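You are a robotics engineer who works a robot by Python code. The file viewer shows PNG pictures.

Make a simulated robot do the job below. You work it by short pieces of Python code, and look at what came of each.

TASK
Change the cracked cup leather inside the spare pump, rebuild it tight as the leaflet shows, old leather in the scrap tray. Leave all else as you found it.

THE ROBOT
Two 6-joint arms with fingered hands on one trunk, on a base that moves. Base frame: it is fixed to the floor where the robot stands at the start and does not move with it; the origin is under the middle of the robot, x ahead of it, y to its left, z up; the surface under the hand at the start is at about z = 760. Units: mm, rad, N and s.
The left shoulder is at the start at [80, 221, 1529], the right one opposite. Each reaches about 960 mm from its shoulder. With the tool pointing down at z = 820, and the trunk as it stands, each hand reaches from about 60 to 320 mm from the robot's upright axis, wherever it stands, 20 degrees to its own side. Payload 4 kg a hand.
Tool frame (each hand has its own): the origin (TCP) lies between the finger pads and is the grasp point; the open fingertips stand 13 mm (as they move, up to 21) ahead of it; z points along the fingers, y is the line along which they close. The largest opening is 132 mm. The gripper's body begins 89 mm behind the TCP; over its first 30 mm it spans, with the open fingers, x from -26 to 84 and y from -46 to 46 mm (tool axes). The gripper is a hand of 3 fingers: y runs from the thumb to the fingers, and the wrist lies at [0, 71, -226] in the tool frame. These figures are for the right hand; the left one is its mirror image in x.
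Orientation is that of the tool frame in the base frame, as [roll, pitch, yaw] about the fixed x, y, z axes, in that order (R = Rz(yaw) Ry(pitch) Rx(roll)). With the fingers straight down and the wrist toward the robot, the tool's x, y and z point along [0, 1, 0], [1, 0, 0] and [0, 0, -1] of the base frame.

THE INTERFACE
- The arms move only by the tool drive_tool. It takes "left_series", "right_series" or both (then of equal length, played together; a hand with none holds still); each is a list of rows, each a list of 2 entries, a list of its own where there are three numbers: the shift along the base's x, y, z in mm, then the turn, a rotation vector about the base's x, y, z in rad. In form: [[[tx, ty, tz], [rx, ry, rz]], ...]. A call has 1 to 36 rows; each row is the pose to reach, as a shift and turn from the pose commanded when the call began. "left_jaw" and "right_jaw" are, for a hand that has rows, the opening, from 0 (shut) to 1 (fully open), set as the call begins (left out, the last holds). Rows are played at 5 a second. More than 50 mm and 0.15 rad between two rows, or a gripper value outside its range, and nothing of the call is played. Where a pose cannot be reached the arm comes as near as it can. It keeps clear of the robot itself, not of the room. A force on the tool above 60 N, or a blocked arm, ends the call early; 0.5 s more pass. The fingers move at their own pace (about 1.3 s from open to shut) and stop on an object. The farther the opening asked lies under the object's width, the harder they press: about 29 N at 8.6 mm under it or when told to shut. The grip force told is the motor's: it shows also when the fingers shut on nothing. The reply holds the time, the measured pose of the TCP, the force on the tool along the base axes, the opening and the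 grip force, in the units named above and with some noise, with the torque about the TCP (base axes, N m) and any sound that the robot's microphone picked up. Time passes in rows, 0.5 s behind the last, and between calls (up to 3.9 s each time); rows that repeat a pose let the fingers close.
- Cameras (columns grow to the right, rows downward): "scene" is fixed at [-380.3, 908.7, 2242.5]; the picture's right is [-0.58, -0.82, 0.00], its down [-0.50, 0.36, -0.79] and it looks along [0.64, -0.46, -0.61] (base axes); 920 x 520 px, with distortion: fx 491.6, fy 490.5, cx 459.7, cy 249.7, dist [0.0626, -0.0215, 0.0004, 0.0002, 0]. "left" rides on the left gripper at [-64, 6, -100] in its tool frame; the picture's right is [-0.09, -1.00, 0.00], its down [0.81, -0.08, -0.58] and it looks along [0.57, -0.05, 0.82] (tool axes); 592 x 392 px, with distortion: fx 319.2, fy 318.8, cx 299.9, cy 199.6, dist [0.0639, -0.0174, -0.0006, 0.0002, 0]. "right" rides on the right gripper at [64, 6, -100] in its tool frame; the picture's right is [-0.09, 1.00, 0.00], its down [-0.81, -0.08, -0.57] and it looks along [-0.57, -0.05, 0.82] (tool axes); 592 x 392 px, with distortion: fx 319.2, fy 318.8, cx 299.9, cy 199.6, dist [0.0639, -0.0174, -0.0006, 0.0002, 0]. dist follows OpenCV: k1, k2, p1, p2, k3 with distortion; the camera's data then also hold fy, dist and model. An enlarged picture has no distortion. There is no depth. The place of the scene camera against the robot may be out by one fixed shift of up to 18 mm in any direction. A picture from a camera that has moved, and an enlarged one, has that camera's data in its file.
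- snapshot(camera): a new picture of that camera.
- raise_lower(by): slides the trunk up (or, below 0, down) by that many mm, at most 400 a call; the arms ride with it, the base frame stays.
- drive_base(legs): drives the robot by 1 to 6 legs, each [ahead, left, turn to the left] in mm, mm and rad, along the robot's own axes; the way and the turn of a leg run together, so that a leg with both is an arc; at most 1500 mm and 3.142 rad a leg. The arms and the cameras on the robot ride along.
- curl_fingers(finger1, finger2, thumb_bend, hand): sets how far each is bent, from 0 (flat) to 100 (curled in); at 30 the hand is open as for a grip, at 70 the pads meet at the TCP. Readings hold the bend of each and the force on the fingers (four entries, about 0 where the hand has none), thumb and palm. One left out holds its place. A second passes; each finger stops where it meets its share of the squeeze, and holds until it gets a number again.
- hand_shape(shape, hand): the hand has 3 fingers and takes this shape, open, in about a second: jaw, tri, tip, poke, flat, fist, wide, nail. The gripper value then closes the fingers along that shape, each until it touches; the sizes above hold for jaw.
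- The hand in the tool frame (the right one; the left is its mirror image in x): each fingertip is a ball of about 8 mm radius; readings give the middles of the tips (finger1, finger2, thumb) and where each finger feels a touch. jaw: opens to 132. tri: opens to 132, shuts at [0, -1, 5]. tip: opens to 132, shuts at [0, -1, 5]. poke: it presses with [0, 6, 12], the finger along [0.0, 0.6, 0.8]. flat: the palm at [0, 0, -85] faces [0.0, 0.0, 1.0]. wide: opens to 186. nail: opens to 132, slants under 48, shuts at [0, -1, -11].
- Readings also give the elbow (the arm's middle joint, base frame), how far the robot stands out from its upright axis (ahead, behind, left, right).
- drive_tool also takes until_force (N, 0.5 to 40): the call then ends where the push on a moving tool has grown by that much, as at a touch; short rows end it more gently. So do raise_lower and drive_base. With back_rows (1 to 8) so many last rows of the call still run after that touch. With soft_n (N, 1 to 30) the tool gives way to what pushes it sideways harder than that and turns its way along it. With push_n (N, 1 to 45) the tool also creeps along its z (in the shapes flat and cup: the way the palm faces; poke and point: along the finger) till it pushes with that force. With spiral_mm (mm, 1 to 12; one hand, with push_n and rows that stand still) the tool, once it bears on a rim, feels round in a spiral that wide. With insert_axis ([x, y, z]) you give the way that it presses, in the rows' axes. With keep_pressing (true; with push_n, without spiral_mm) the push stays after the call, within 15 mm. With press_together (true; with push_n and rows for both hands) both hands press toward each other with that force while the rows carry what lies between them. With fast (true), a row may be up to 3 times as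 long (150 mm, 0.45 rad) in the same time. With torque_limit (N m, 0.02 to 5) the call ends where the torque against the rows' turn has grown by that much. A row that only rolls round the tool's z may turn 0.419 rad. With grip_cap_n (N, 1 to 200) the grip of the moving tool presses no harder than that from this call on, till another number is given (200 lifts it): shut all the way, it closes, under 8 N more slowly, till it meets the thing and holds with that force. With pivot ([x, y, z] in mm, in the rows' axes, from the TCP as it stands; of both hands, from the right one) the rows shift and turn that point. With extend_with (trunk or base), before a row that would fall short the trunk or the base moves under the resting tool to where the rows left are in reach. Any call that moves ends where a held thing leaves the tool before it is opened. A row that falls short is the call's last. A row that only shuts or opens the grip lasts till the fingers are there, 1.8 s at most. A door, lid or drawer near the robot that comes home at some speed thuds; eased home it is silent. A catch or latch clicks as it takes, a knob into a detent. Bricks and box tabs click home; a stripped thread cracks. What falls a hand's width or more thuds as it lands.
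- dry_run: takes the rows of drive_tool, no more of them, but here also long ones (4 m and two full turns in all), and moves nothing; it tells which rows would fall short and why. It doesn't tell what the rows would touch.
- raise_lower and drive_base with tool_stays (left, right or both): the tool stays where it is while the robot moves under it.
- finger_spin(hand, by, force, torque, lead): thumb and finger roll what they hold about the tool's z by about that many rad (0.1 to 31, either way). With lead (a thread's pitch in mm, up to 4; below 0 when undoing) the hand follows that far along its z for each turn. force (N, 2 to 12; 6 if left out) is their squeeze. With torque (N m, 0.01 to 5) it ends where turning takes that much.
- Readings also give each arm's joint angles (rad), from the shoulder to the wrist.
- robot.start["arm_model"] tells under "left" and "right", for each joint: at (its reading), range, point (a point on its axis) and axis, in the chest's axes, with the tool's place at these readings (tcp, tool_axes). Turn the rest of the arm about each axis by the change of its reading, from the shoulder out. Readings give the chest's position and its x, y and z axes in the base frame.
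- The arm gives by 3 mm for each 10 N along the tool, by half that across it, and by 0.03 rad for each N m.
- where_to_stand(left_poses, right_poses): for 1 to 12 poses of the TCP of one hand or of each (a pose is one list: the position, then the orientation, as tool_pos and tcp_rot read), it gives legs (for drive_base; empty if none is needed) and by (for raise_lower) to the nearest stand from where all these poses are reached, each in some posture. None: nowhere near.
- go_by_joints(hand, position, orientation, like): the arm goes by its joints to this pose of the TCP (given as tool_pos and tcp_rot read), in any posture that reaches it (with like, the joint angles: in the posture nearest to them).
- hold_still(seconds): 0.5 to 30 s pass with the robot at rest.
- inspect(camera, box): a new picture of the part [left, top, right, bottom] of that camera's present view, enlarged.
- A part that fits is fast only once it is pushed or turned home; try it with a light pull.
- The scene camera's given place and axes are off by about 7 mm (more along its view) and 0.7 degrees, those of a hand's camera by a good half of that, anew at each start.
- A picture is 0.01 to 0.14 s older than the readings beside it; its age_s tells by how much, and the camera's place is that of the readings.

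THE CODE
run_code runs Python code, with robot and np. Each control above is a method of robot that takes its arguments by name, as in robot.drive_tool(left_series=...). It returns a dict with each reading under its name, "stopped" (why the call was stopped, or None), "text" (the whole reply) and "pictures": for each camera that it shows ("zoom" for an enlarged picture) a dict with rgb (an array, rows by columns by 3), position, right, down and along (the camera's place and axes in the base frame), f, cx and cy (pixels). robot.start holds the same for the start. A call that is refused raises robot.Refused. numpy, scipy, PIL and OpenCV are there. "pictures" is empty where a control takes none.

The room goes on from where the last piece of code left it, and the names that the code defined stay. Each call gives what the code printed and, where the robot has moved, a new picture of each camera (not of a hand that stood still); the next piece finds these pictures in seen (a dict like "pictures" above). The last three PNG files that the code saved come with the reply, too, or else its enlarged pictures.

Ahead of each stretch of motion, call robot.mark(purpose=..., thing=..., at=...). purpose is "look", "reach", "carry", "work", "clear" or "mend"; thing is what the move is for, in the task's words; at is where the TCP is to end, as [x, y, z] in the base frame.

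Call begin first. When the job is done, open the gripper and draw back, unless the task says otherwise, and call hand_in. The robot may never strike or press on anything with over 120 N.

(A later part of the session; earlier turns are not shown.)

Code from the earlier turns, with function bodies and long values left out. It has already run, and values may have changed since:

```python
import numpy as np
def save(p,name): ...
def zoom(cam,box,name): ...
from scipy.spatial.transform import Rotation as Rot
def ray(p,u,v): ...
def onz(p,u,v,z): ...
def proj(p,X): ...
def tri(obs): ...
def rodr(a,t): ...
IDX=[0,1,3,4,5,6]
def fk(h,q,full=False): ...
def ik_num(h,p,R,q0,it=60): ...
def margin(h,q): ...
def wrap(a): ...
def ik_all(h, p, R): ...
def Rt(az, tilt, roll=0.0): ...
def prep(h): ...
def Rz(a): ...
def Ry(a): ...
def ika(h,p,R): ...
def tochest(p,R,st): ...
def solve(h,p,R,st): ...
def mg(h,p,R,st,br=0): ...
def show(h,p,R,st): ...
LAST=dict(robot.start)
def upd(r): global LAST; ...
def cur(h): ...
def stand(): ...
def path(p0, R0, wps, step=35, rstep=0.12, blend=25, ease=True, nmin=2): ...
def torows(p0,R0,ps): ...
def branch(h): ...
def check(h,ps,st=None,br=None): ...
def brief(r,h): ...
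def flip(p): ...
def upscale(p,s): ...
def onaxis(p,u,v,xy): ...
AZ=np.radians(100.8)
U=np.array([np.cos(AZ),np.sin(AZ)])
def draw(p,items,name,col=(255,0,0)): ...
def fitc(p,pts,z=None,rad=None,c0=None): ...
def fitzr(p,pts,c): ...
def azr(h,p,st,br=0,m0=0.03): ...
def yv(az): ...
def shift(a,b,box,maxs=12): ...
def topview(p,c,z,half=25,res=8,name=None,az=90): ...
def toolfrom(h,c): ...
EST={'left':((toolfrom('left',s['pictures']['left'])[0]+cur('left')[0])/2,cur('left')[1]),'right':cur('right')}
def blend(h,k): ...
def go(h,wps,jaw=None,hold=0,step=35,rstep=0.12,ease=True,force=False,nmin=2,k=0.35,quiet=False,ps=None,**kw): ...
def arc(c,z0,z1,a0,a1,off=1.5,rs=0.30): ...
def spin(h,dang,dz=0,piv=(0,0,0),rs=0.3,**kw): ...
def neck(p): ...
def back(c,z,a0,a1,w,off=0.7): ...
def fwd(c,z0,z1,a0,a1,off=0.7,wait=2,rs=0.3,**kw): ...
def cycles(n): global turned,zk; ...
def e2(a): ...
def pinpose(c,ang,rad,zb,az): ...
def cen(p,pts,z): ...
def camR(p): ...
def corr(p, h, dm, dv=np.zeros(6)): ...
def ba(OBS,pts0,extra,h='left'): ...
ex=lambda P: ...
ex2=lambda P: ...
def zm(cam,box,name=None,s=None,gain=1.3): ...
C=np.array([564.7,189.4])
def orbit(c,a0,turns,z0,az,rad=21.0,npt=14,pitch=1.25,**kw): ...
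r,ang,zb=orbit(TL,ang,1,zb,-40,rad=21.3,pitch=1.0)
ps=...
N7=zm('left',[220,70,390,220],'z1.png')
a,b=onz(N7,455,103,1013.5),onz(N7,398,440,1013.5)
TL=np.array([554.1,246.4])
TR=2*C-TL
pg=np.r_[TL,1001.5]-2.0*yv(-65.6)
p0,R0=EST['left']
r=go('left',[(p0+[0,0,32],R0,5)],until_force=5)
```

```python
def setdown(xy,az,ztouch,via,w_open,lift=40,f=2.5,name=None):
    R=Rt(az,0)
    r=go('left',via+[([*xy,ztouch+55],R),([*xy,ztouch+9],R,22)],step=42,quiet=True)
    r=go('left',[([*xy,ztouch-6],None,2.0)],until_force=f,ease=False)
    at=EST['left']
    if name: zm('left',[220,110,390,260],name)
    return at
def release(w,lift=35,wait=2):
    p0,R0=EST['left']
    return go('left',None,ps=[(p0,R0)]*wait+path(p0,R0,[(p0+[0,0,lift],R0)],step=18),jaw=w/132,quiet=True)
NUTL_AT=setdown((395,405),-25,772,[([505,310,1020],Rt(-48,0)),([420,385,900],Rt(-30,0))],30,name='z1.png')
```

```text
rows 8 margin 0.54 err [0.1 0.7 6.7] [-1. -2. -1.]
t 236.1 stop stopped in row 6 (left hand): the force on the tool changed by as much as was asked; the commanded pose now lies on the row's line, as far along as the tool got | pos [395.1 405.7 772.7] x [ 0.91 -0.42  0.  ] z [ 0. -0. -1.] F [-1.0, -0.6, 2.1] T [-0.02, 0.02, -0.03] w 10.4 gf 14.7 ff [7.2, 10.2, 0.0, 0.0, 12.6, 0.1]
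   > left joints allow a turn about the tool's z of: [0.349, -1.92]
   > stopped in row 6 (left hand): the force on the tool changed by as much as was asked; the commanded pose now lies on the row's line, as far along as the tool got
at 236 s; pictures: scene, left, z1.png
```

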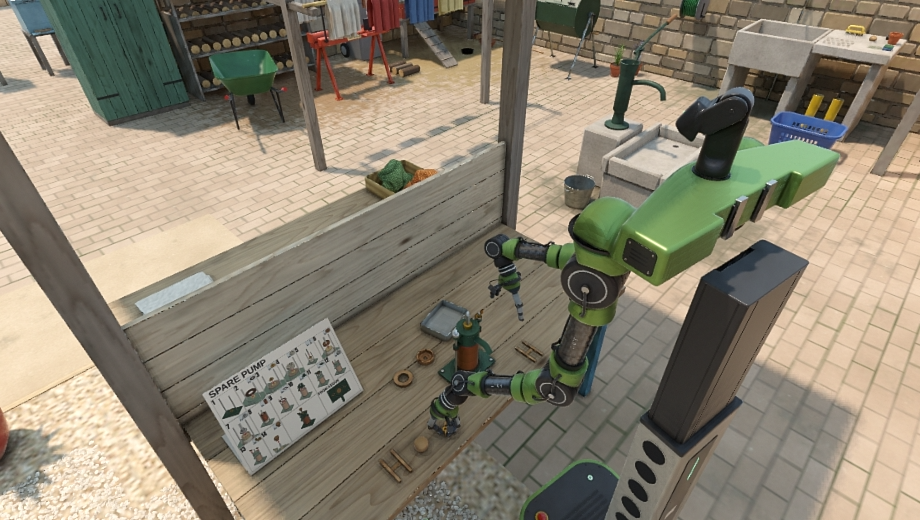

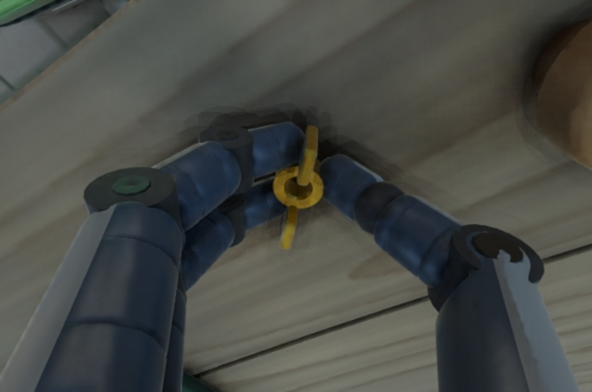

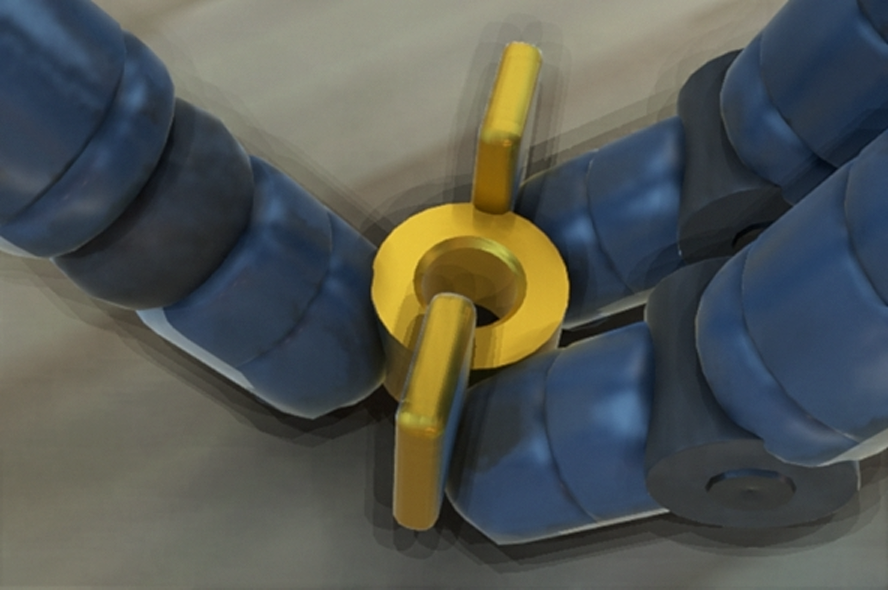

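```python
robot.mark(purpose='clear',thing='left wing nut',at=[395,405,810])
r=release(30)
NL=zm('left',[220,40,390,190],'z1.png')
U3=np.r_[U,0]; AZD=np.degrees(AZ)
for zc in (1300,1340,1375):
  for az in (AZD,AZD-10):
    st=(4,1,0,zc)
    print(zc,az,[round(float(mg('right',np.r_[C,z]-5*U3,Rt(az,80,180),st,1)),2) for z in (855,950,1050,1140)],'pre',round(mg('right',np.r_[C,870]-200*U3,Rt(az,80,180),st,1),2),solve('right',np.r_[C,855]-5*U3,Rt(az,80,180),st)[1][IDX],solve('right',np.r_[C,1140]-5*U3,Rt(az,80,180),st)[1][IDX])
st=stand(); pk=np.r_[C,1110]-230*U3; qa=np.array(LAST['right_joint angles']); qb=solve('right',pk,Rt(AZD,80,180),st)[1]; print(pk,qa,qb)
for t in np.linspace(0,1,9):
    p,R=fk('right',qa+(qb-qa)*t); p=p+[st[0],st[1],st[3]]
    print(round(t,2),p,'thumb',p+R@[0,-84,10],'fing',p+R@[0,84,10],'cam',p+R@[84,6,-100])
```

```text
1300 100.8 [0.74, 0.86, 0.65, 0.53] pre 0.77 [-0.37  0.31  1.19 -1.69  0.68 -0.06] [-0.37  0.48  1.8  -2.33  1.05  0.87]
1300 90.8 [0.88, 0.63, 0.39, 0.28] pre 0.94 [-0.41  0.21  1.33 -1.8   0.47  0.08] [-0.41  0.4   1.92 -2.58  0.98  1.06]
1340 100.8 [0.57, 0.92, 0.72, 0.58] pre 0.62 [-0.37  0.35  1.02 -1.52  0.68 -0.28] [-0.37  0.42  1.76 -2.29  0.98  0.78]
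1340 90.8 [0.73, 0.78, 0.47, 0.32] pre 0.8 [-0.41  0.23  1.18 -1.55  0.46 -0.2 ] [-0.41  0.34  1.88 -2.54  0.9   0.99]
1375 100.8 [0.38, 0.81, 0.8, 0.62] pre 0.44 [-0.37  0.4   0.83 -1.36  0.7  -0.5 ] [-0.37  0.38  1.71 -2.24  0.93  0.7 ]
1375 90.8 [0.57, 0.95, 0.56, 0.37] pre 0.65 [-0.41  0.27  1.02 -1.31  0.48 -0.48] [-0.41  0.3   1.83 -2.49  0.82  0.92]
[ 607.8   -36.53 1110.  ] [-0.4   0.69  0.    0.68  0.28 -2.02  0.44] [ 0.09  0.37  0.    1.02 -1.63  1.13 -0.25]
0.0 [559.83  13.68 990.89] thumb [475.86  13.81 980.68] fing [643.86  13.56 981.1 ] cam [ 565.7    97.65 1090.92]
0.12 [668.72 -34.97 973.06] thumb [597.61 -36.09 927.26] fing [ 748.6   -34.72 1000.9 ] cam [ 631.29   53.38 1061.86]
0.25 [ 766.08  -84.32 1002.2 ] thumb [721.59 -96.85 931.35] fing [ 826.18  -72.85 1060.61] cam [ 687.69    4.9  1056.86]
0.38 [ 832.14 -114.1  1063.66] thumb [ 822.03 -142.75  984.71] fing [ 861.51  -84.59 1137.3 ] cam [ 726.26  -37.55 1068.48]
0.5 [ 856.77 -113.64 1131.29] thumb [ 881.84 -154.95 1061.86] fing [ 850.98  -67.12 1201.71] cam [ 743.2   -68.34 1085.  ]
0.62 [ 839.37  -86.92 1178.37] thumb [ 894.35 -129.93 1130.58] fing [ 800.49  -32.88 1230.55] cam [ 738.67  -88.06 1095.  ]
0.75 [ 785.99  -50.85 1188.23] thumb [ 861.42  -81.13 1164.78] fing [ 721.12   -4.08 1215.82] cam [ 715.15 -102.51 1091.26]
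0.88 [ 705.77  -27.73 1160.57] thumb [ 789.99  -33.   1154.55] fing [ 625.23   -2.82 1167.49] cam [ 675.87 -119.96 1072.86]
1.0 [ 608.66  -35.64 1110.87] thumb [ 689.4   -10.46 1109.58] fing [ 524.29  -41.46 1108.73] cam [ 623.92 -147.66 1045.21]
at 238 s; pictures: scene, left, z1.png
```

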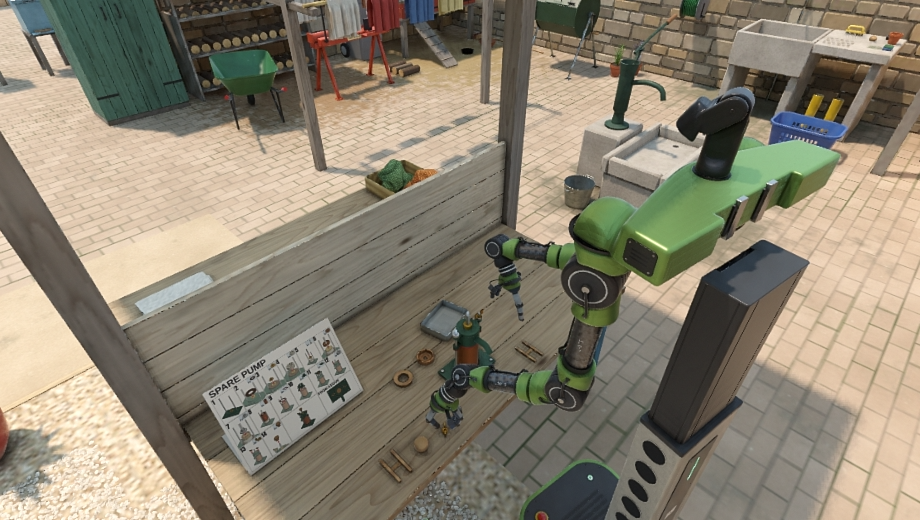

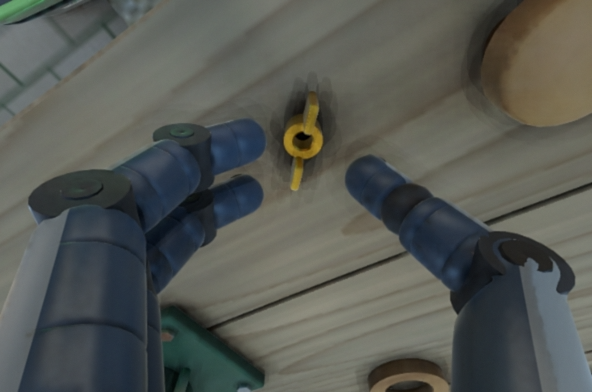

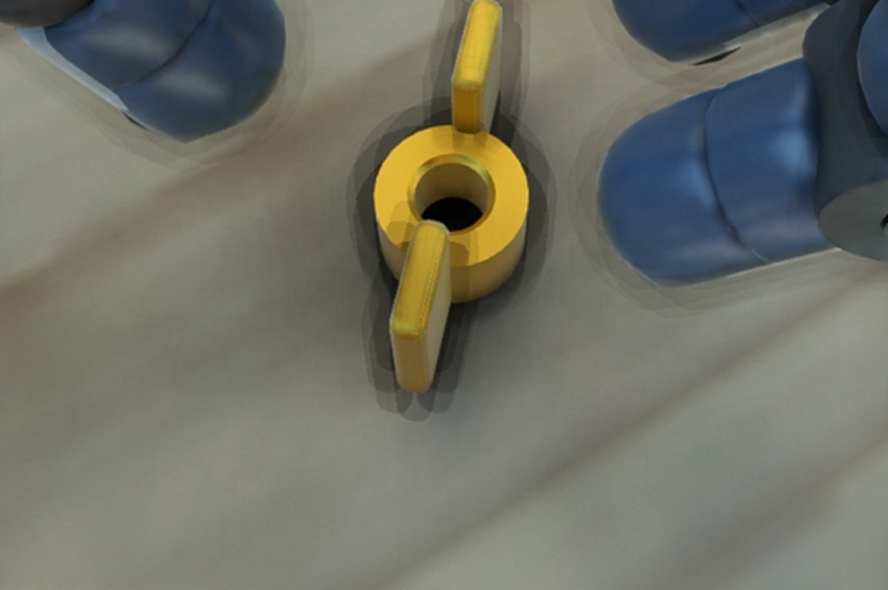

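```python
out=[]
for x in (620,660,700,740):
  for y in (-200,-140,-80,-30):
    for z in (1100,1160,1220):
      for az in (AZD,80,60):
        s=solve('right',[x,y,z],Rt(az,80,180),st)
        if not s or mg('right',[x,y,z],Rt(az,80,180),st,1)<0.3: continue
        P=np.array([fk('right',qa+(s[1]-qa)*t)[0]+[st[0],st[1],st[3]] for t in np.linspace(0,1,15)])
        d=P[-1]-P[0]; tt=np.clip((P-P[0])@d/(d@d),0,1); dev=np.linalg.norm(P-P[0]-tt[:,None]*d,axis=1).max()
        out.append((round(dev),round(P[0,2]-P[:,2].min()),round(np.linalg.norm(np.diff(P,axis=0),axis=1).sum()),x,y,z,round(az)))
out.sort(); print(out[:25])
```

```text
[(113, 22, 511, 740, -80, 1100, 60), (114, 22, 548, 740, -140, 1100, 60), (118, 21, 584, 740, -200, 1100, 60), (119, 23, 477, 740, -30, 1100, 60), (132, 12, 670, 740, -200, 1160, 60), (132, 13, 648, 740, -140, 1160, 60), (139, 12, 634, 740, -80, 1160, 60), (139, 23, 577, 700, -140, 1100, 60), (139, 24, 541, 700, -80, 1100, 60), (142, 22, 616, 700, -200, 1100, 60), (143, 24, 512, 700, -30, 1100, 60), (150, 8, 750, 740, -200, 1220, 60), (152, 8, 736, 740, -140, 1220, 60), (155, 13, 697, 700, -200, 1160, 60), (155, 14, 672, 700, -140, 1160, 60), (157, 12, 632, 740, -30, 1160, 60), (159, 12, 665, 740, -80, 1160, 80), (160, 12, 685, 740, -140, 1160, 80), (161, 12, 648, 740, -30, 1160, 80), (162, 8, 732, 740, -80, 1220, 60), (162, 14, 656, 700, -80, 1160, 60), (163, 26, 563, 660, -80, 1100, 60), (164, 25, 601, 660, -140, 1100, 60), (167, 8, 761, 740, -140, 1220, 80), (168, 24, 643, 660, -200, 1100, 60)]
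at 238 s; pictures: none, as the robot has not moved
```

```python
pk=np.array([700,-80,1115.]); Rk=Rt(70,80,180); qb=solve('right',pk,Rk,st)[1]; print(qb)
robot.mark(purpose='reach',thing='pump barrel',at=pk.tolist())
r=upd(robot.go_by_joints(hand='right',position=pk.tolist(),orientation=Rot.from_matrix(Rk).as_euler('xyz').tolist(),like=qb.tolist())); brief(r,'right'); print(r['right_joint angles'],r['chest position'],cur('left')[0],EST['left'][0])
EST['right']=cur('right')
```

```text
[ 0.09  0.29  0.    1.15 -1.61  0.6  -0.15]
t 243.4 stop None | pos [ 700.3  -79.5 1115.3] x [-0.06 -0.16 -0.98] z [ 0.33  0.93 -0.17] F [-0.3, -0.8, 0.1] T [0.02, -0.03, 0.0] w 131.9 gf 0.0 ff [0.0, 0.0, 0.0, 0.0, 0.0, 0.1]
[0.093, 0.286, 0.0, 1.166, -1.628, 0.607, -0.136] [3.0, 0.5, 1583.5] [395.2 404.3 808.9] [395.49 405.14 808.15]
at 243 s; pictures: scene, right
```

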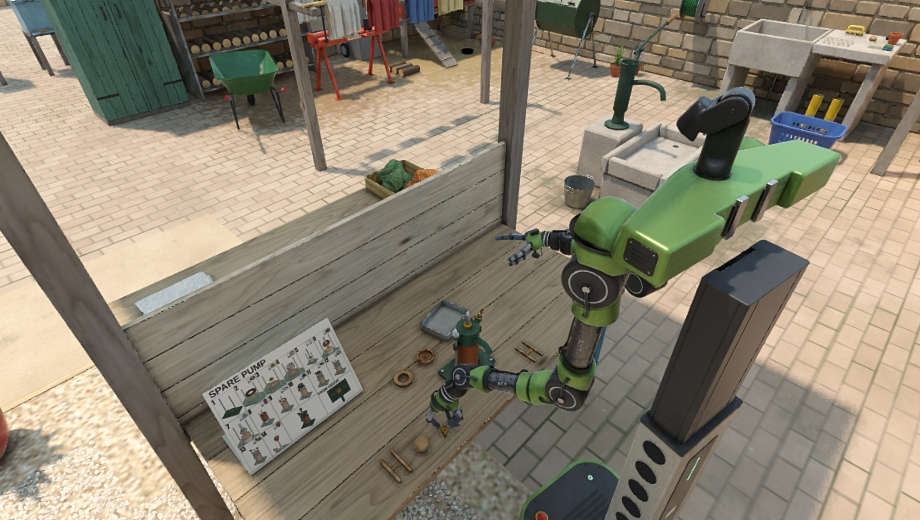

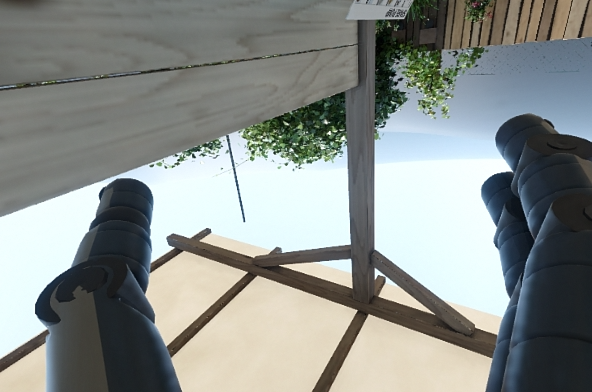

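```python
robot.mark(purpose='reach',thing='right wing nut',at=[513,86,1005])
pp,RR=pinpose(TR,235,20.7,1030,-60); print(pp)
r=go('left',[([415,350,930],Rt(-32,0)),([460,220,1070],Rt(-50,0)),([500,110,1070],Rt(-60,0)),(pp,RR,25)],jaw=98/132,step=42)
M1=zm('left',[340,70,530,240],'z1.png')
```

```text
[ 513.2    86.44 1033.7 ]
rows 14 margin 0.53 err [-0.2  -0.64 -0.7 ] [-0.  4.  4.]
t 247.4 stop None | pos [ 513.    85.8 1033. ] x [ 0.5  -0.86 -0.  ] z [-0. -0. -1.] F [0.1, 0.1, 0.2] T [-0.01, 0.03, -0.02] w 97.5 gf 0.1 ff [0.0, 0.0, 0.1, 0.0, 0.0, 0.1]
   > left joints allow a turn about the tool's z of: [0.698, -1.047]
at 247 s; pictures: scene, left, z1.png
```

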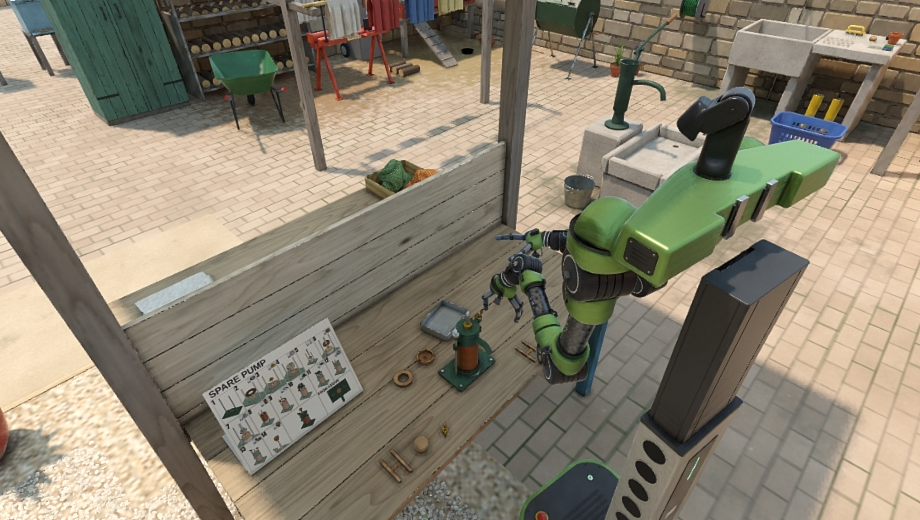

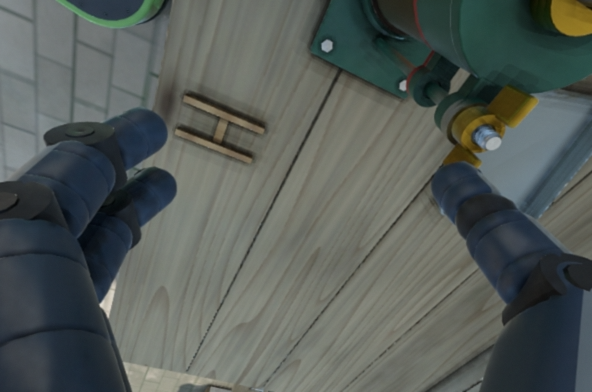

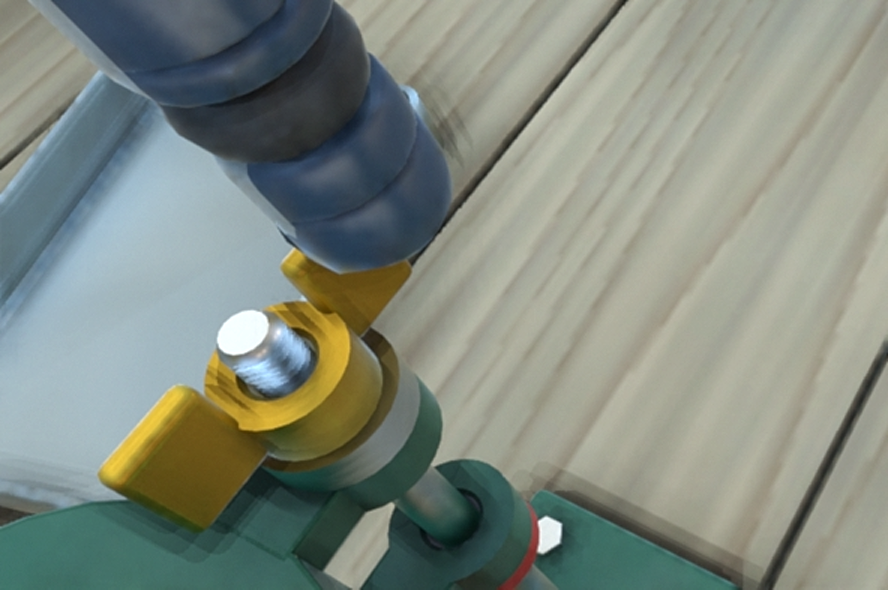

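```python
print(onz(M1,243,332,1006.5),TR)
r=go('left',[pinpose(TR,235,20.7,1001,-60)],step=14,quiet=True)
robot.mark(purpose='work',thing='right wing nut',at=[513,86,1010])
r=go('left',None,ps=[pinpose(TR,a,20.7,1001,-60) for a in np.arange(241,302,6)],until_force=6,k=0.1)
def pinang(c):
    p,R=cur('left'); t=p+R@np.array(LAST['left_fingertips'][2]); d=t[:2]-c; return np.degrees(np.arctan2(d[1],d[0]))%360,np.linalg.norm(d),t[2]
print(pinang(TR))
```

```text
[ 576.61  133.4  1006.5 ] [575.3 132.4]
rows 11 margin 0.69 err [-1.43 -0.06 -0.2 ] [ 8. -1. -8.]
t 251.3 stop None | pos [ 534.3   85.6 1004.5] x [ 0.49 -0.87 -0.01] z [ 0.    0.01 -1.  ] F [-1.3, -0.6, -0.6] T [-0.03, 0.07, -0.04] w 96.7 gf 0.0 ff [0.0, 0.0, 0.0, 0.1, 2.0, 0.0]
   > left joints allow a turn about the tool's z of: [0.698, -1.222]
(np.float64(296.0846980792278), np.float64(20.405117707843555), np.float64(1001.4648858288311))
at 251 s; pictures: scene, left
```

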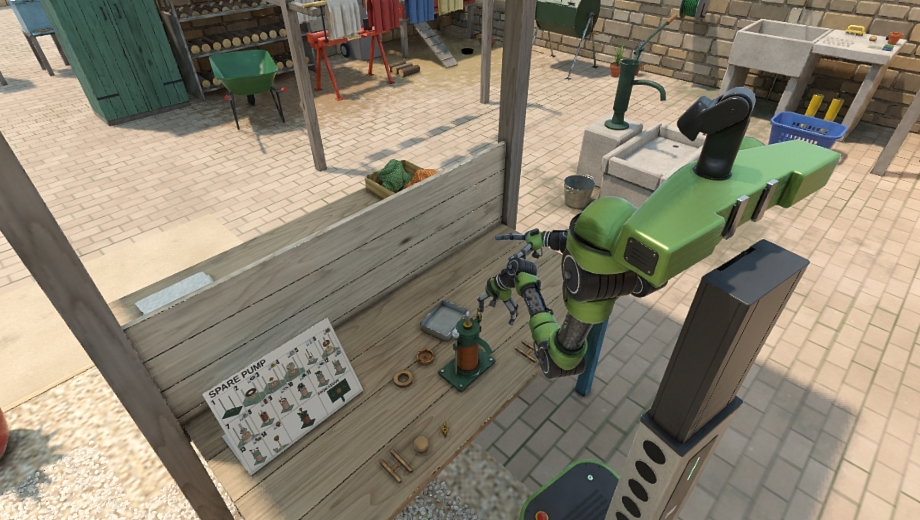

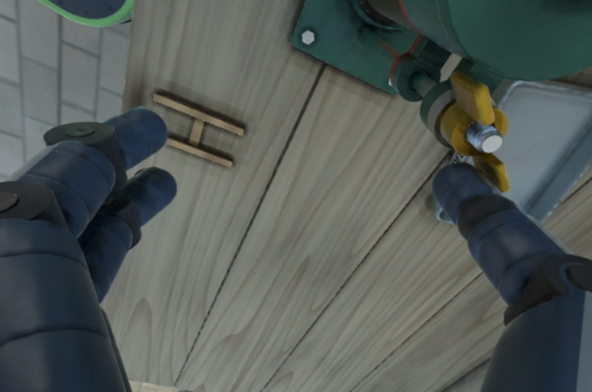

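```python
TR=np.array([575.9,132.7])
r,ang,zb=orbit(TR,301,2.4,1001,-60,rad=21.3,npt=14.5)
ts=np.arange(1,29)/28*2.0
ps=[pinpose(TR,ang+360*t,21.2,zb+1.0*t,-60) for t in ts]; ae=ang+720; ze=zb+2
ps+=[pinpose(TR,ae,20.8,ze,-60),pinpose(TR,ae-7,21,ze+10,-60),pinpose(TR,ae-7,21,ze+24,-60)]
if not r['stopped']:
    r=go('left',None,ps=ps,k=0.1)
    robot.mark(purpose='reach',thing='right wing nut',at=[576,133,1001])
    r=go('left',[(np.r_[TR,1035],Rt(-66,0))],jaw=34/132,step=22)
    M2=zm('left',[220,70,390,220],'z1.png')
```

```text
rows 35 margin 0.69 err [-0.13  0.48  0.3 ] [ 8. -2. -9.]
t 259.0 stop None | pos [ 527.4  125.4 1008. ] x [ 0.49 -0.87 -0.01] z [ 0.    0.01 -1.  ] F [1.6, -0.3, 0.9] T [0.0, -0.03, -0.04] w 98.8 gf 0.1 ff [0.0, 0.0, 0.0, 0.0, 1.7, 0.0]
   > left joints allow a turn about the tool's z of: [0.524, -1.222]
rows 31 margin 0.67 err [-0.54  0.16  0.2 ] [-1. -2. -1.]
t 265.9 stop None | pos [ 529.5  124.4 1033.9] x [ 0.5  -0.87  0.  ] z [ 0. -0. -1.] F [0.7, 0.7, 0.8] T [0.01, 0.02, 0.0] w 97.0 gf 0.0 ff [0.0, 0.1, 0.0, 0.0, 0.1, 0.1]
   > left joints allow a turn about the tool's z of: [0.524, -1.047]
rows 4 margin 0.56 err [-0.5 -0.3 -2.2] [ 1. -2. -2.]
t 267.3 stop None | pos [ 575.4  132.4 1032.8] x [ 0.41 -0.91 -0.  ] z [ 0.  0. -1.] F [0.6, -0.5, -0.5] T [0.02, 0.0, -0.02] w 37.6 gf 7.4 ff [0.0, 0.1, 0.0, 0.0, 0.0, 0.0]
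   > left joints allow a turn about the tool's z of: [0.349, -1.396]
at 267 s; pictures: scene, left, z1.png
```

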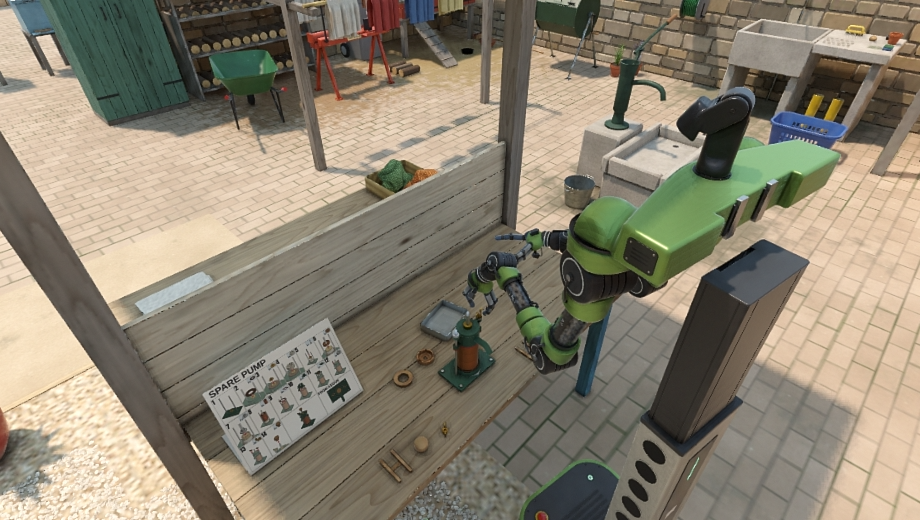

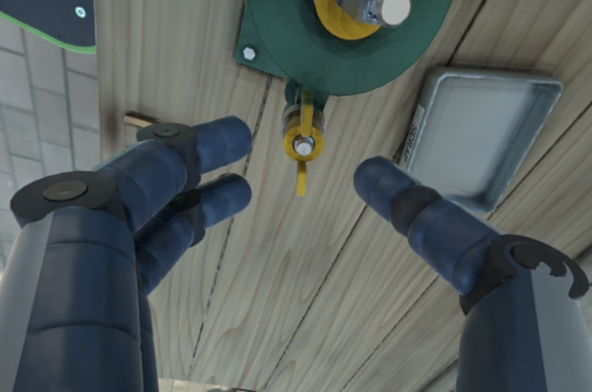

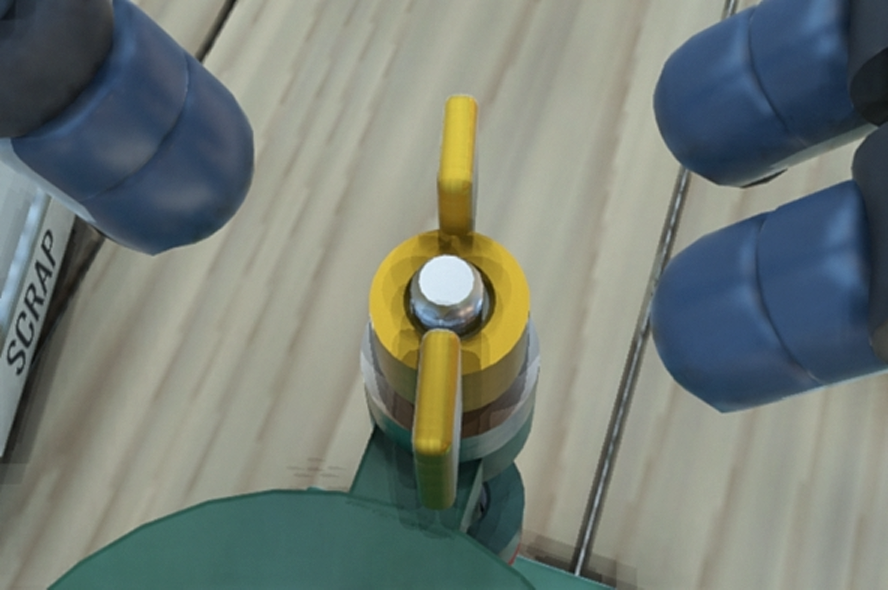

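```python
t=onz(M2,446,279,1006.5); a,b=onz(M2,461,99,1013.5),onz(M2,432,442,1013.5); wa=np.degrees(np.arctan2(*(a-b)[1::-1])); print(t,(a+b)/2,wa)
TR=(TR+t[:2])/2
pg=np.r_[TR,1001.5]-2.0*yv(wa)
r=go('left',[(pg,Rt(wa,0))],step=14,quiet=True)
r=go('left',None,jaw=0,hold=6,grip_cap_n=11); print(r['left_fingertips'],r['left_touch'])
robot.mark(purpose='carry',thing='right wing nut',at=[470,445,773])
p0,R0=EST['left']; NUTR_OFF=(p0.copy(),R0.copy())
r=go('left',[(p0+[0,0,32],R0,5)],until_force=5)
NG3=zm('left',[220,110,390,260],'z2.png')
```

```text
[ 576.24  132.52 1006.5 ] [ 575.62  133.01 1013.5 ] -64.92737845591301
rows 6 margin 0.63 err [0.01 0.29 0.32] [ 2. -1. -3.]
t 271.6 stop None | pos [ 577.9  133.8 1002.2] x [ 0.42 -0.91 -0.  ] z [ 0.  0. -1.] F [0.5, 0.0, -0.7] T [0.01, 0.02, 0.02] w 10.3 gf 10.1 ff [4.6, 6.0, 0.0, 0.1, 8.8, 0.1]
   > left joints allow a turn about the tool's z of: [0.349, -1.571]
[[-11.4, 10.2, 4.1], [12.0, 13.1, 5.3], [0.4, -12.1, 3.3]] [[-7.3, 7.8, 4.3], [7.2, 9.8, 5.0], [1.8, -6.1, 3.4]]
rows 8 margin 0.58 err [0.61 0.49 0.3 ] [ 2. -0. -2.]
t 273.6 stop None | pos [ 578.5  134.1 1034.3] x [ 0.42 -0.91 -0.  ] z [ 0.  0. -1.] F [0.3, -0.3, -0.5] T [0.02, 0.0, 0.01] w 10.3 gf 10.2 ff [4.8, 6.0, 0.0, 0.0, 8.4, 0.1]
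   > left joints allow a turn about the tool's z of: [0.349, -1.396]
at 274 s; pictures: scene, left, z2.png
```

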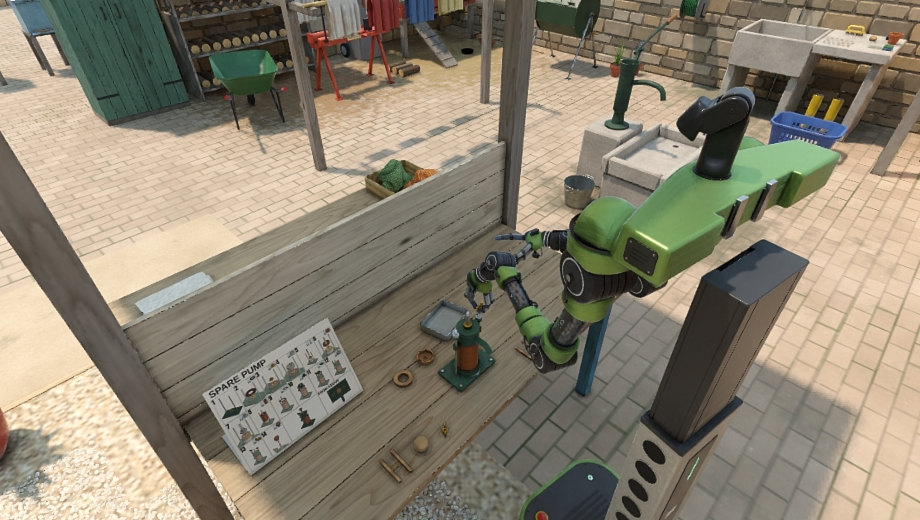

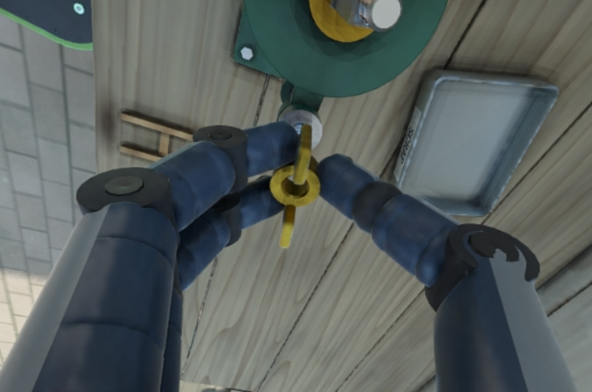

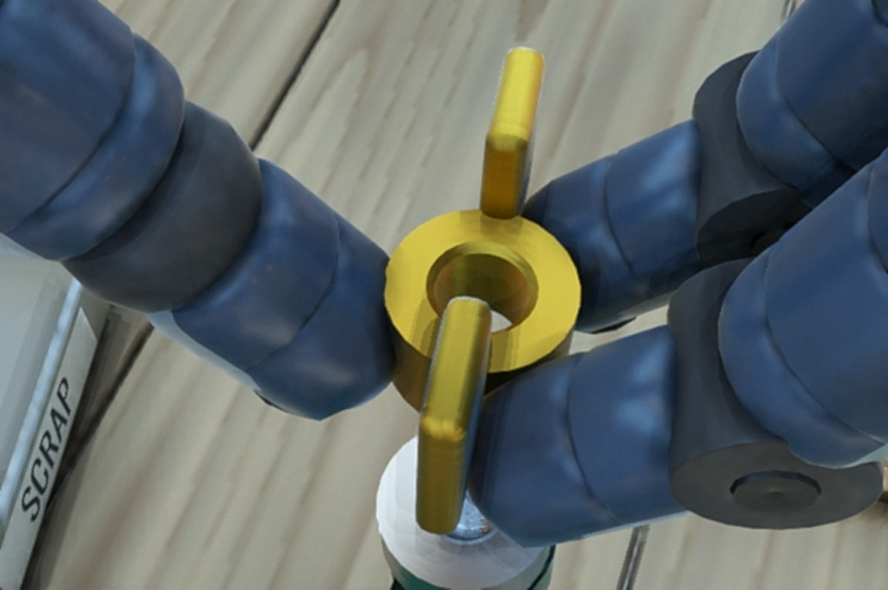

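```python
robot.mark(purpose='carry',thing='right wing nut',at=[405,322,773])
NUTR_AT=setdown((405,322),-25,772.7,[([520,130,1055],Rt(-58,0)),([450,220,1030],Rt(-42,0)),([410,305,900],Rt(-28,0))],30,name='z1.png')
robot.mark(purpose='clear',thing='right wing nut',at=[405,322,810])
r=release(30)
NR=zm('left',[220,40,390,190],'z2.png')
robot.mark(purpose='reach',thing='left washer',at=[554,246,986])
r=go('left',[([440,320,940],Rt(-42,0)),([500,290,1040],Rt(-58,0)),(np.r_[TL,1035],Rt(-66,0),25)],jaw=36/132,step=42)
W1=zm('left',[220,50,390,200],'z3.png')
```

```text
rows 8 margin 0.58 err [1.2 0.6 6.2] [-2.  4. -4.]
t 278.5 stop stopped in row 7 (left hand): the force on the tool changed by as much as was asked; the commanded pose now lies on the row's line, as far along as the tool got | pos [406.2 322.6 772.9] x [ 0.9  -0.43 -0.  ] z [-0.01 -0.   -1.  ] F [0.1, -0.2, -0.1] T [0.02, 0.01, -0.01] w 9.7 gf 11.0 ff [5.8, 7.0, 0.0, 0.0, 8.6, 0.1]
   > left joints allow a turn about the tool's z of: [0.524, -5.236]
   > stopped in row 7 (left hand): the force on the tool changed by as much as was asked; the commanded pose now lies on the row's line, as far along as the tool got
rows 10 margin 0.30 err [-3.4  0.4  0.4] [1. 3. 8.]
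t 283.3 stop None | pos [ 550.7  246.8 1035.4] x [ 0.41 -0.91 -0.  ] z [-0.  0. -1.] F [0.3, -1.1, -0.9] T [0.0, 0.06, -0.02] w 36.0 gf 0.2 ff [0.0, 0.0, 0.0, 0.0, 0.0, 0.0]
   > left joints allow a turn about the tool's z of: [0.175, -1.396]
at 283 s; pictures: scene, left, z1.png, z2.png, z3.png
```

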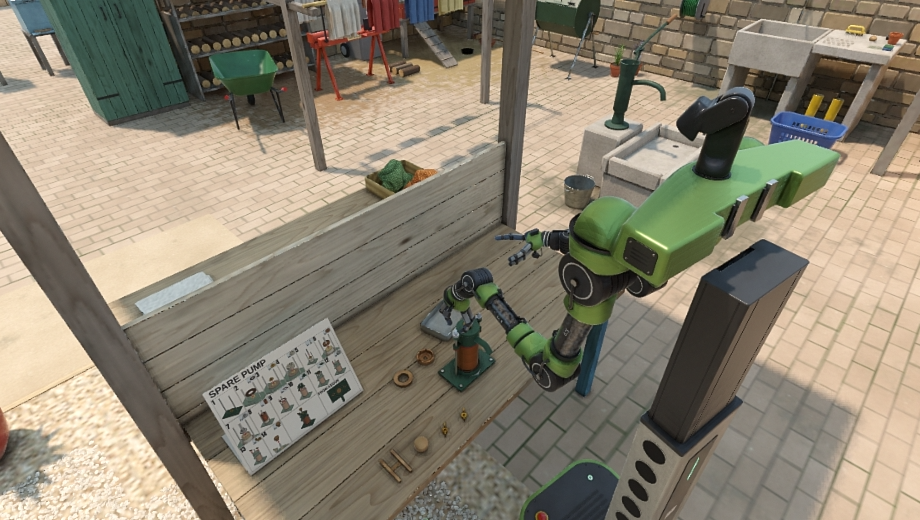

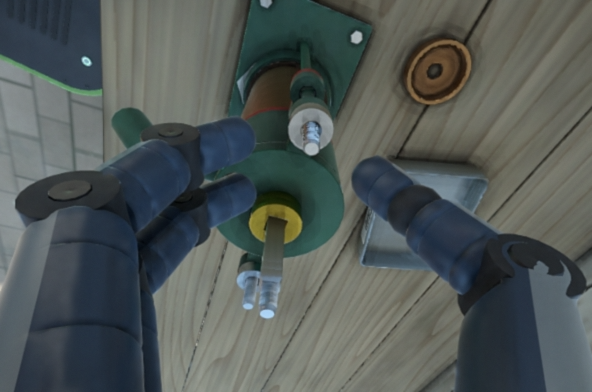

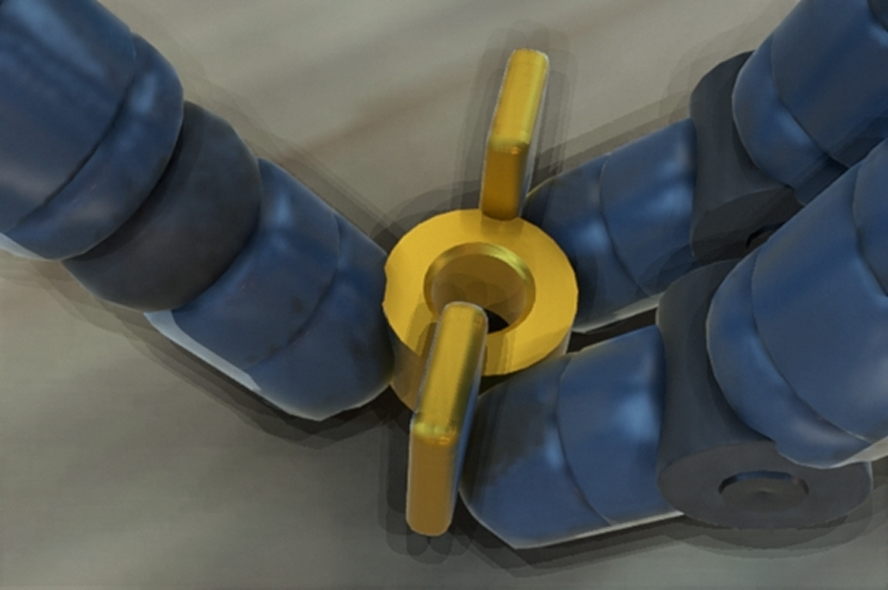

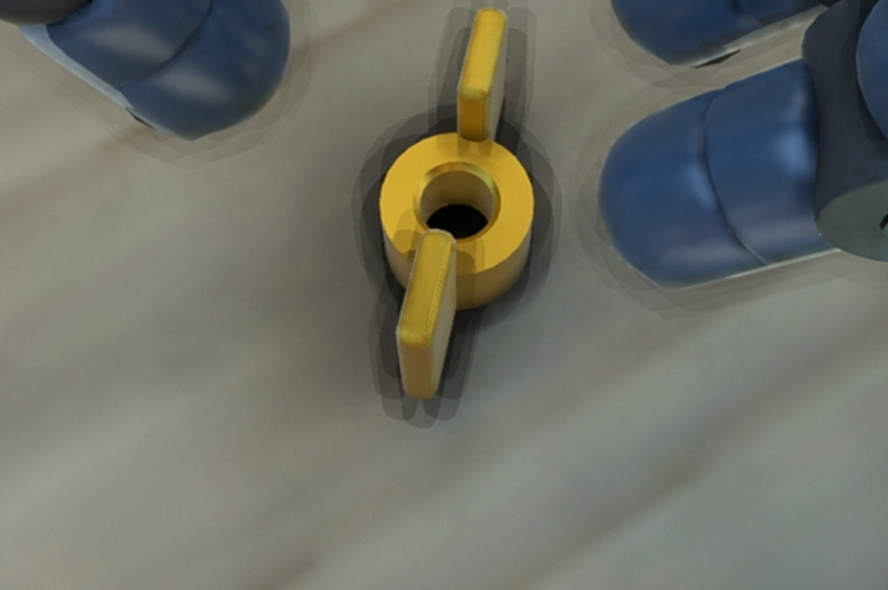

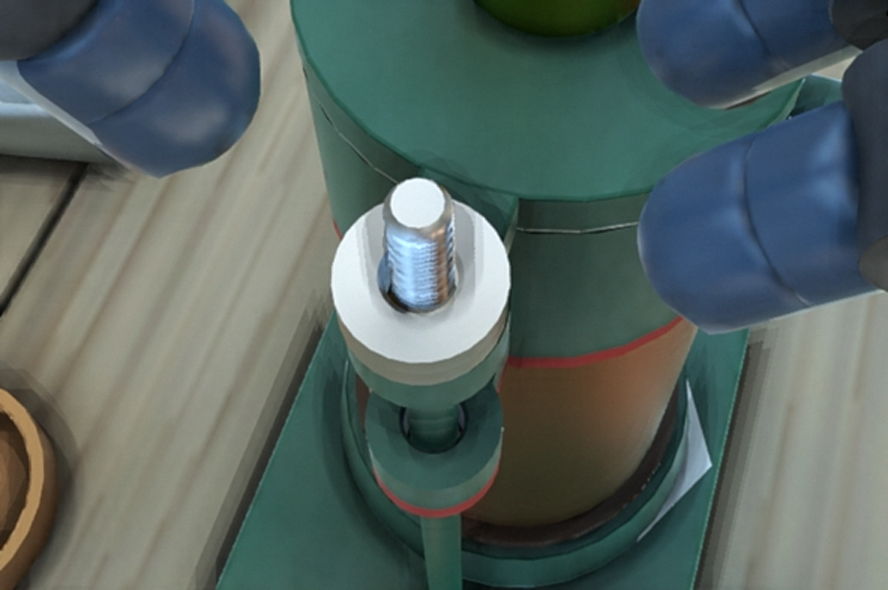

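```python
print('tie',onz(W1,417,203,1006.5),'washer',fitzr(W1,[(332,280),(510,280),(420,363),(362,215),(470,210),(355,340),(485,340)],onz(W1,417,203,1006.5)[:2]))
C=(TL+TR)/2; print(C,np.linalg.norm(TL-TR))
robot.mark(purpose='reach',thing='pump cover',at=[565,189,991])
AC=-70
r=go('left',[(np.r_[C,1030]-1.0*yv(AC),Rt(AC,0),22),(np.r_[C,990.8]-1.0*yv(AC),Rt(AC,0),14)],jaw=44/132)
G0=zm('left',[190,60,420,260],'z1.png')
SR1=zm('scene',[445,298,495,345],'z2.png',gain=1.2)
```

```text
tie [ 553.95  247.71 1006.5 ] washer (array([985.96,  11.18]), np.float64(0.35))
[565.09 189.51] 115.89136911739612
rows 7 margin 0.31 err [ 0.47 -0.65  3.1 ] [-4. -5.  3.]
t 285.1 stop None | pos [566.5 189.2 993.9] x [ 0.34 -0.94  0.01] z [ 0.01 -0.   -1.  ] F [-0.7, 1.2, 3.7] T [-0.02, 0.11, -0.03] w 44.2 gf 0.2 ff [2.4, 1.8, 0.1, 0.0, 0.0, 0.0]
   > left joints allow a turn about the tool's z of: [0.175, -1.745]
at 285 s; pictures: scene, left, z1.png, z2.png
```

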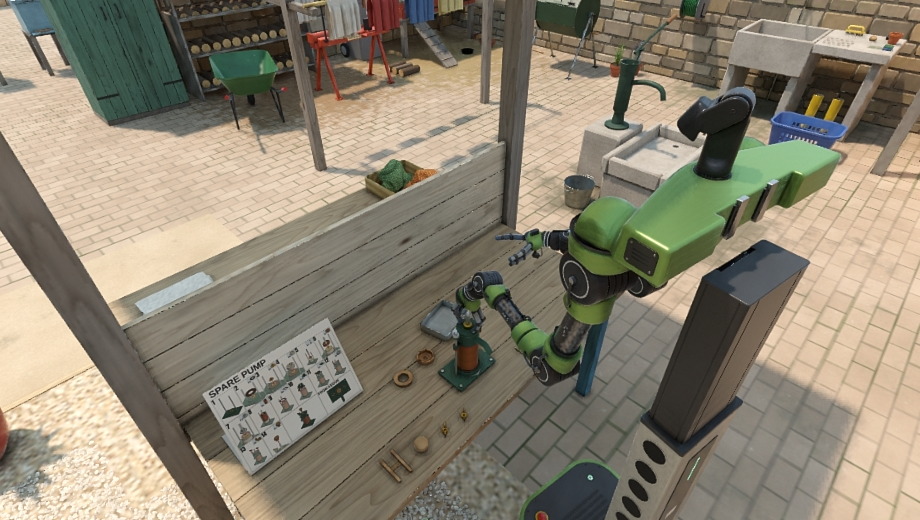

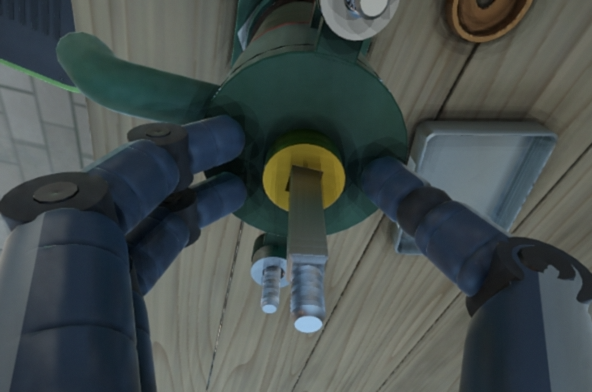

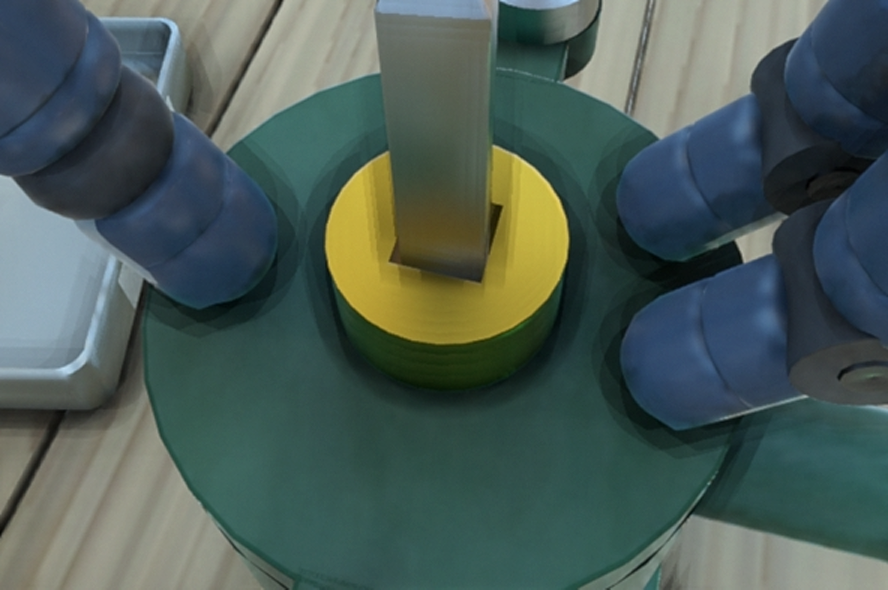

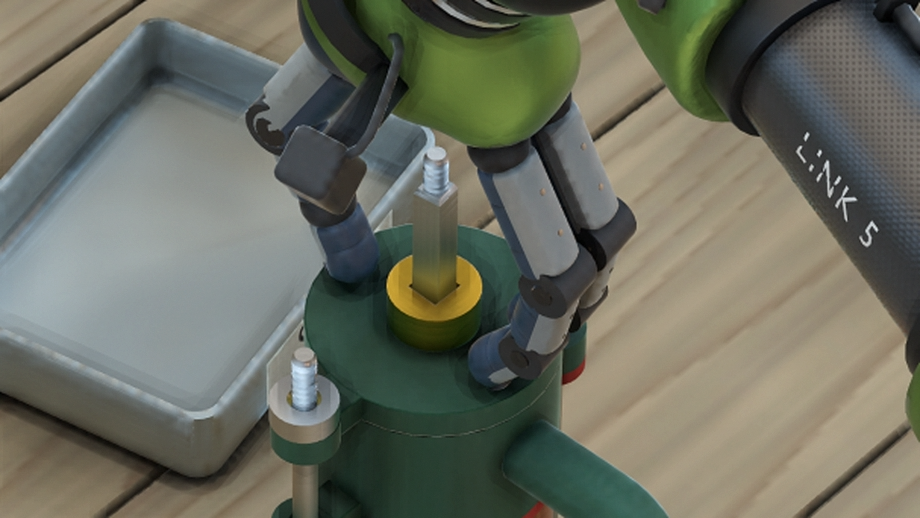

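```python
print('gland',fitc(G0,[(326,240),(568,240),(447,343),(385,153),(500,148),(350,305),(540,310)],rad=15,c0=993))
p0,R0=EST['left']; print(p0)
p0=np.r_[C,991.9]-1.0*yv(AC); EST['left']=(p0,R0)
r=go('left',None,ps=[(p0+[0,0,2.3],Rt(AC,0))]*7,jaw=0,grip_cap_n=20,k=0.3); print(r['left_fingertips'],r['left_touch'])
G1=zm('left',[190,60,420,260],'z1.png')
COV_OFF=EST['left']; print(COV_OFF[0])
robot.mark(purpose='carry',thing='pump cover with washers',at=[485,420,785])
p0,R0=EST['left']
r=go('left',[(p0+[0,0,15],R0,3)],until_force=12,hold=2); print(r['left_fingertips'])
G2=zm('left',[190,60,420,260],'z2.png')
SR2=zm('scene',[445,298,495,345],'z3.png',gain=1.2)
```

```text
gland (array([564.9 , 190.72, 994.14]), np.float64(0.23))
[566.19 189.62 991.88]
rows 7 margin 0.40 err [ 0.67  0.05 -0.5 ] [-6. -4.  3.]
t 286.8 stop None | pos [566.7 189.9 993.7] x [ 0.34 -0.94  0.01] z [ 0.   -0.01 -1.  ] F [1.2, 0.7, 1.0] T [-0.02, 0.01, -0.03] w 23.8 gf 19.7 ff [7.6, 11.7, 0.0, 0.1, 20.9, 0.1]
   > left joints allow a turn about the tool's z of: [0.175, -1.745]
[[-11.6, 18.5, 4.5], [11.8, 19.7, 4.9], [0.1, -18.4, 2.7]] [[-8.7, 13.9, 4.1], [9.9, 14.5, 5.6], [0.1, -14.3, 4.7]]
[566.23 189.86 994.05]
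rows 8 margin 0.39 err [ 1.97 -2.56 -3.25] [-16.  -0.   4.]
t 288.2 stop stopped in row 5 (left hand): the force on the tool changed by as much as was asked; the commanded pose now lies on the row's line, as far along as the tool got | pos [ 568.2  187.3 1005.8] x [ 0.35 -0.94  0.02] z [ 0.   -0.02 -1.  ] F [0.2, -3.5, 3.9] T [-0.42, 0.1, 0.14] w 14.1 gf 20.2 ff [20.7, 0.0, 0.0, 0.0, 10.6, 0.1]
   > left joints allow a turn about the tool's z of: [0.175, -1.571]
   > stopped in row 5 (left hand): the force on the tool changed by as much as was asked; the commanded pose now lies on the row's line, as far along as the tool got
[[-11.4, 5.2, 1.9], [12.0, 14.7, 5.4], [-0.2, -8.8, -0.3]]
at 288 s; pictures: scene, left, z1.png, z2.png, z3.png
```

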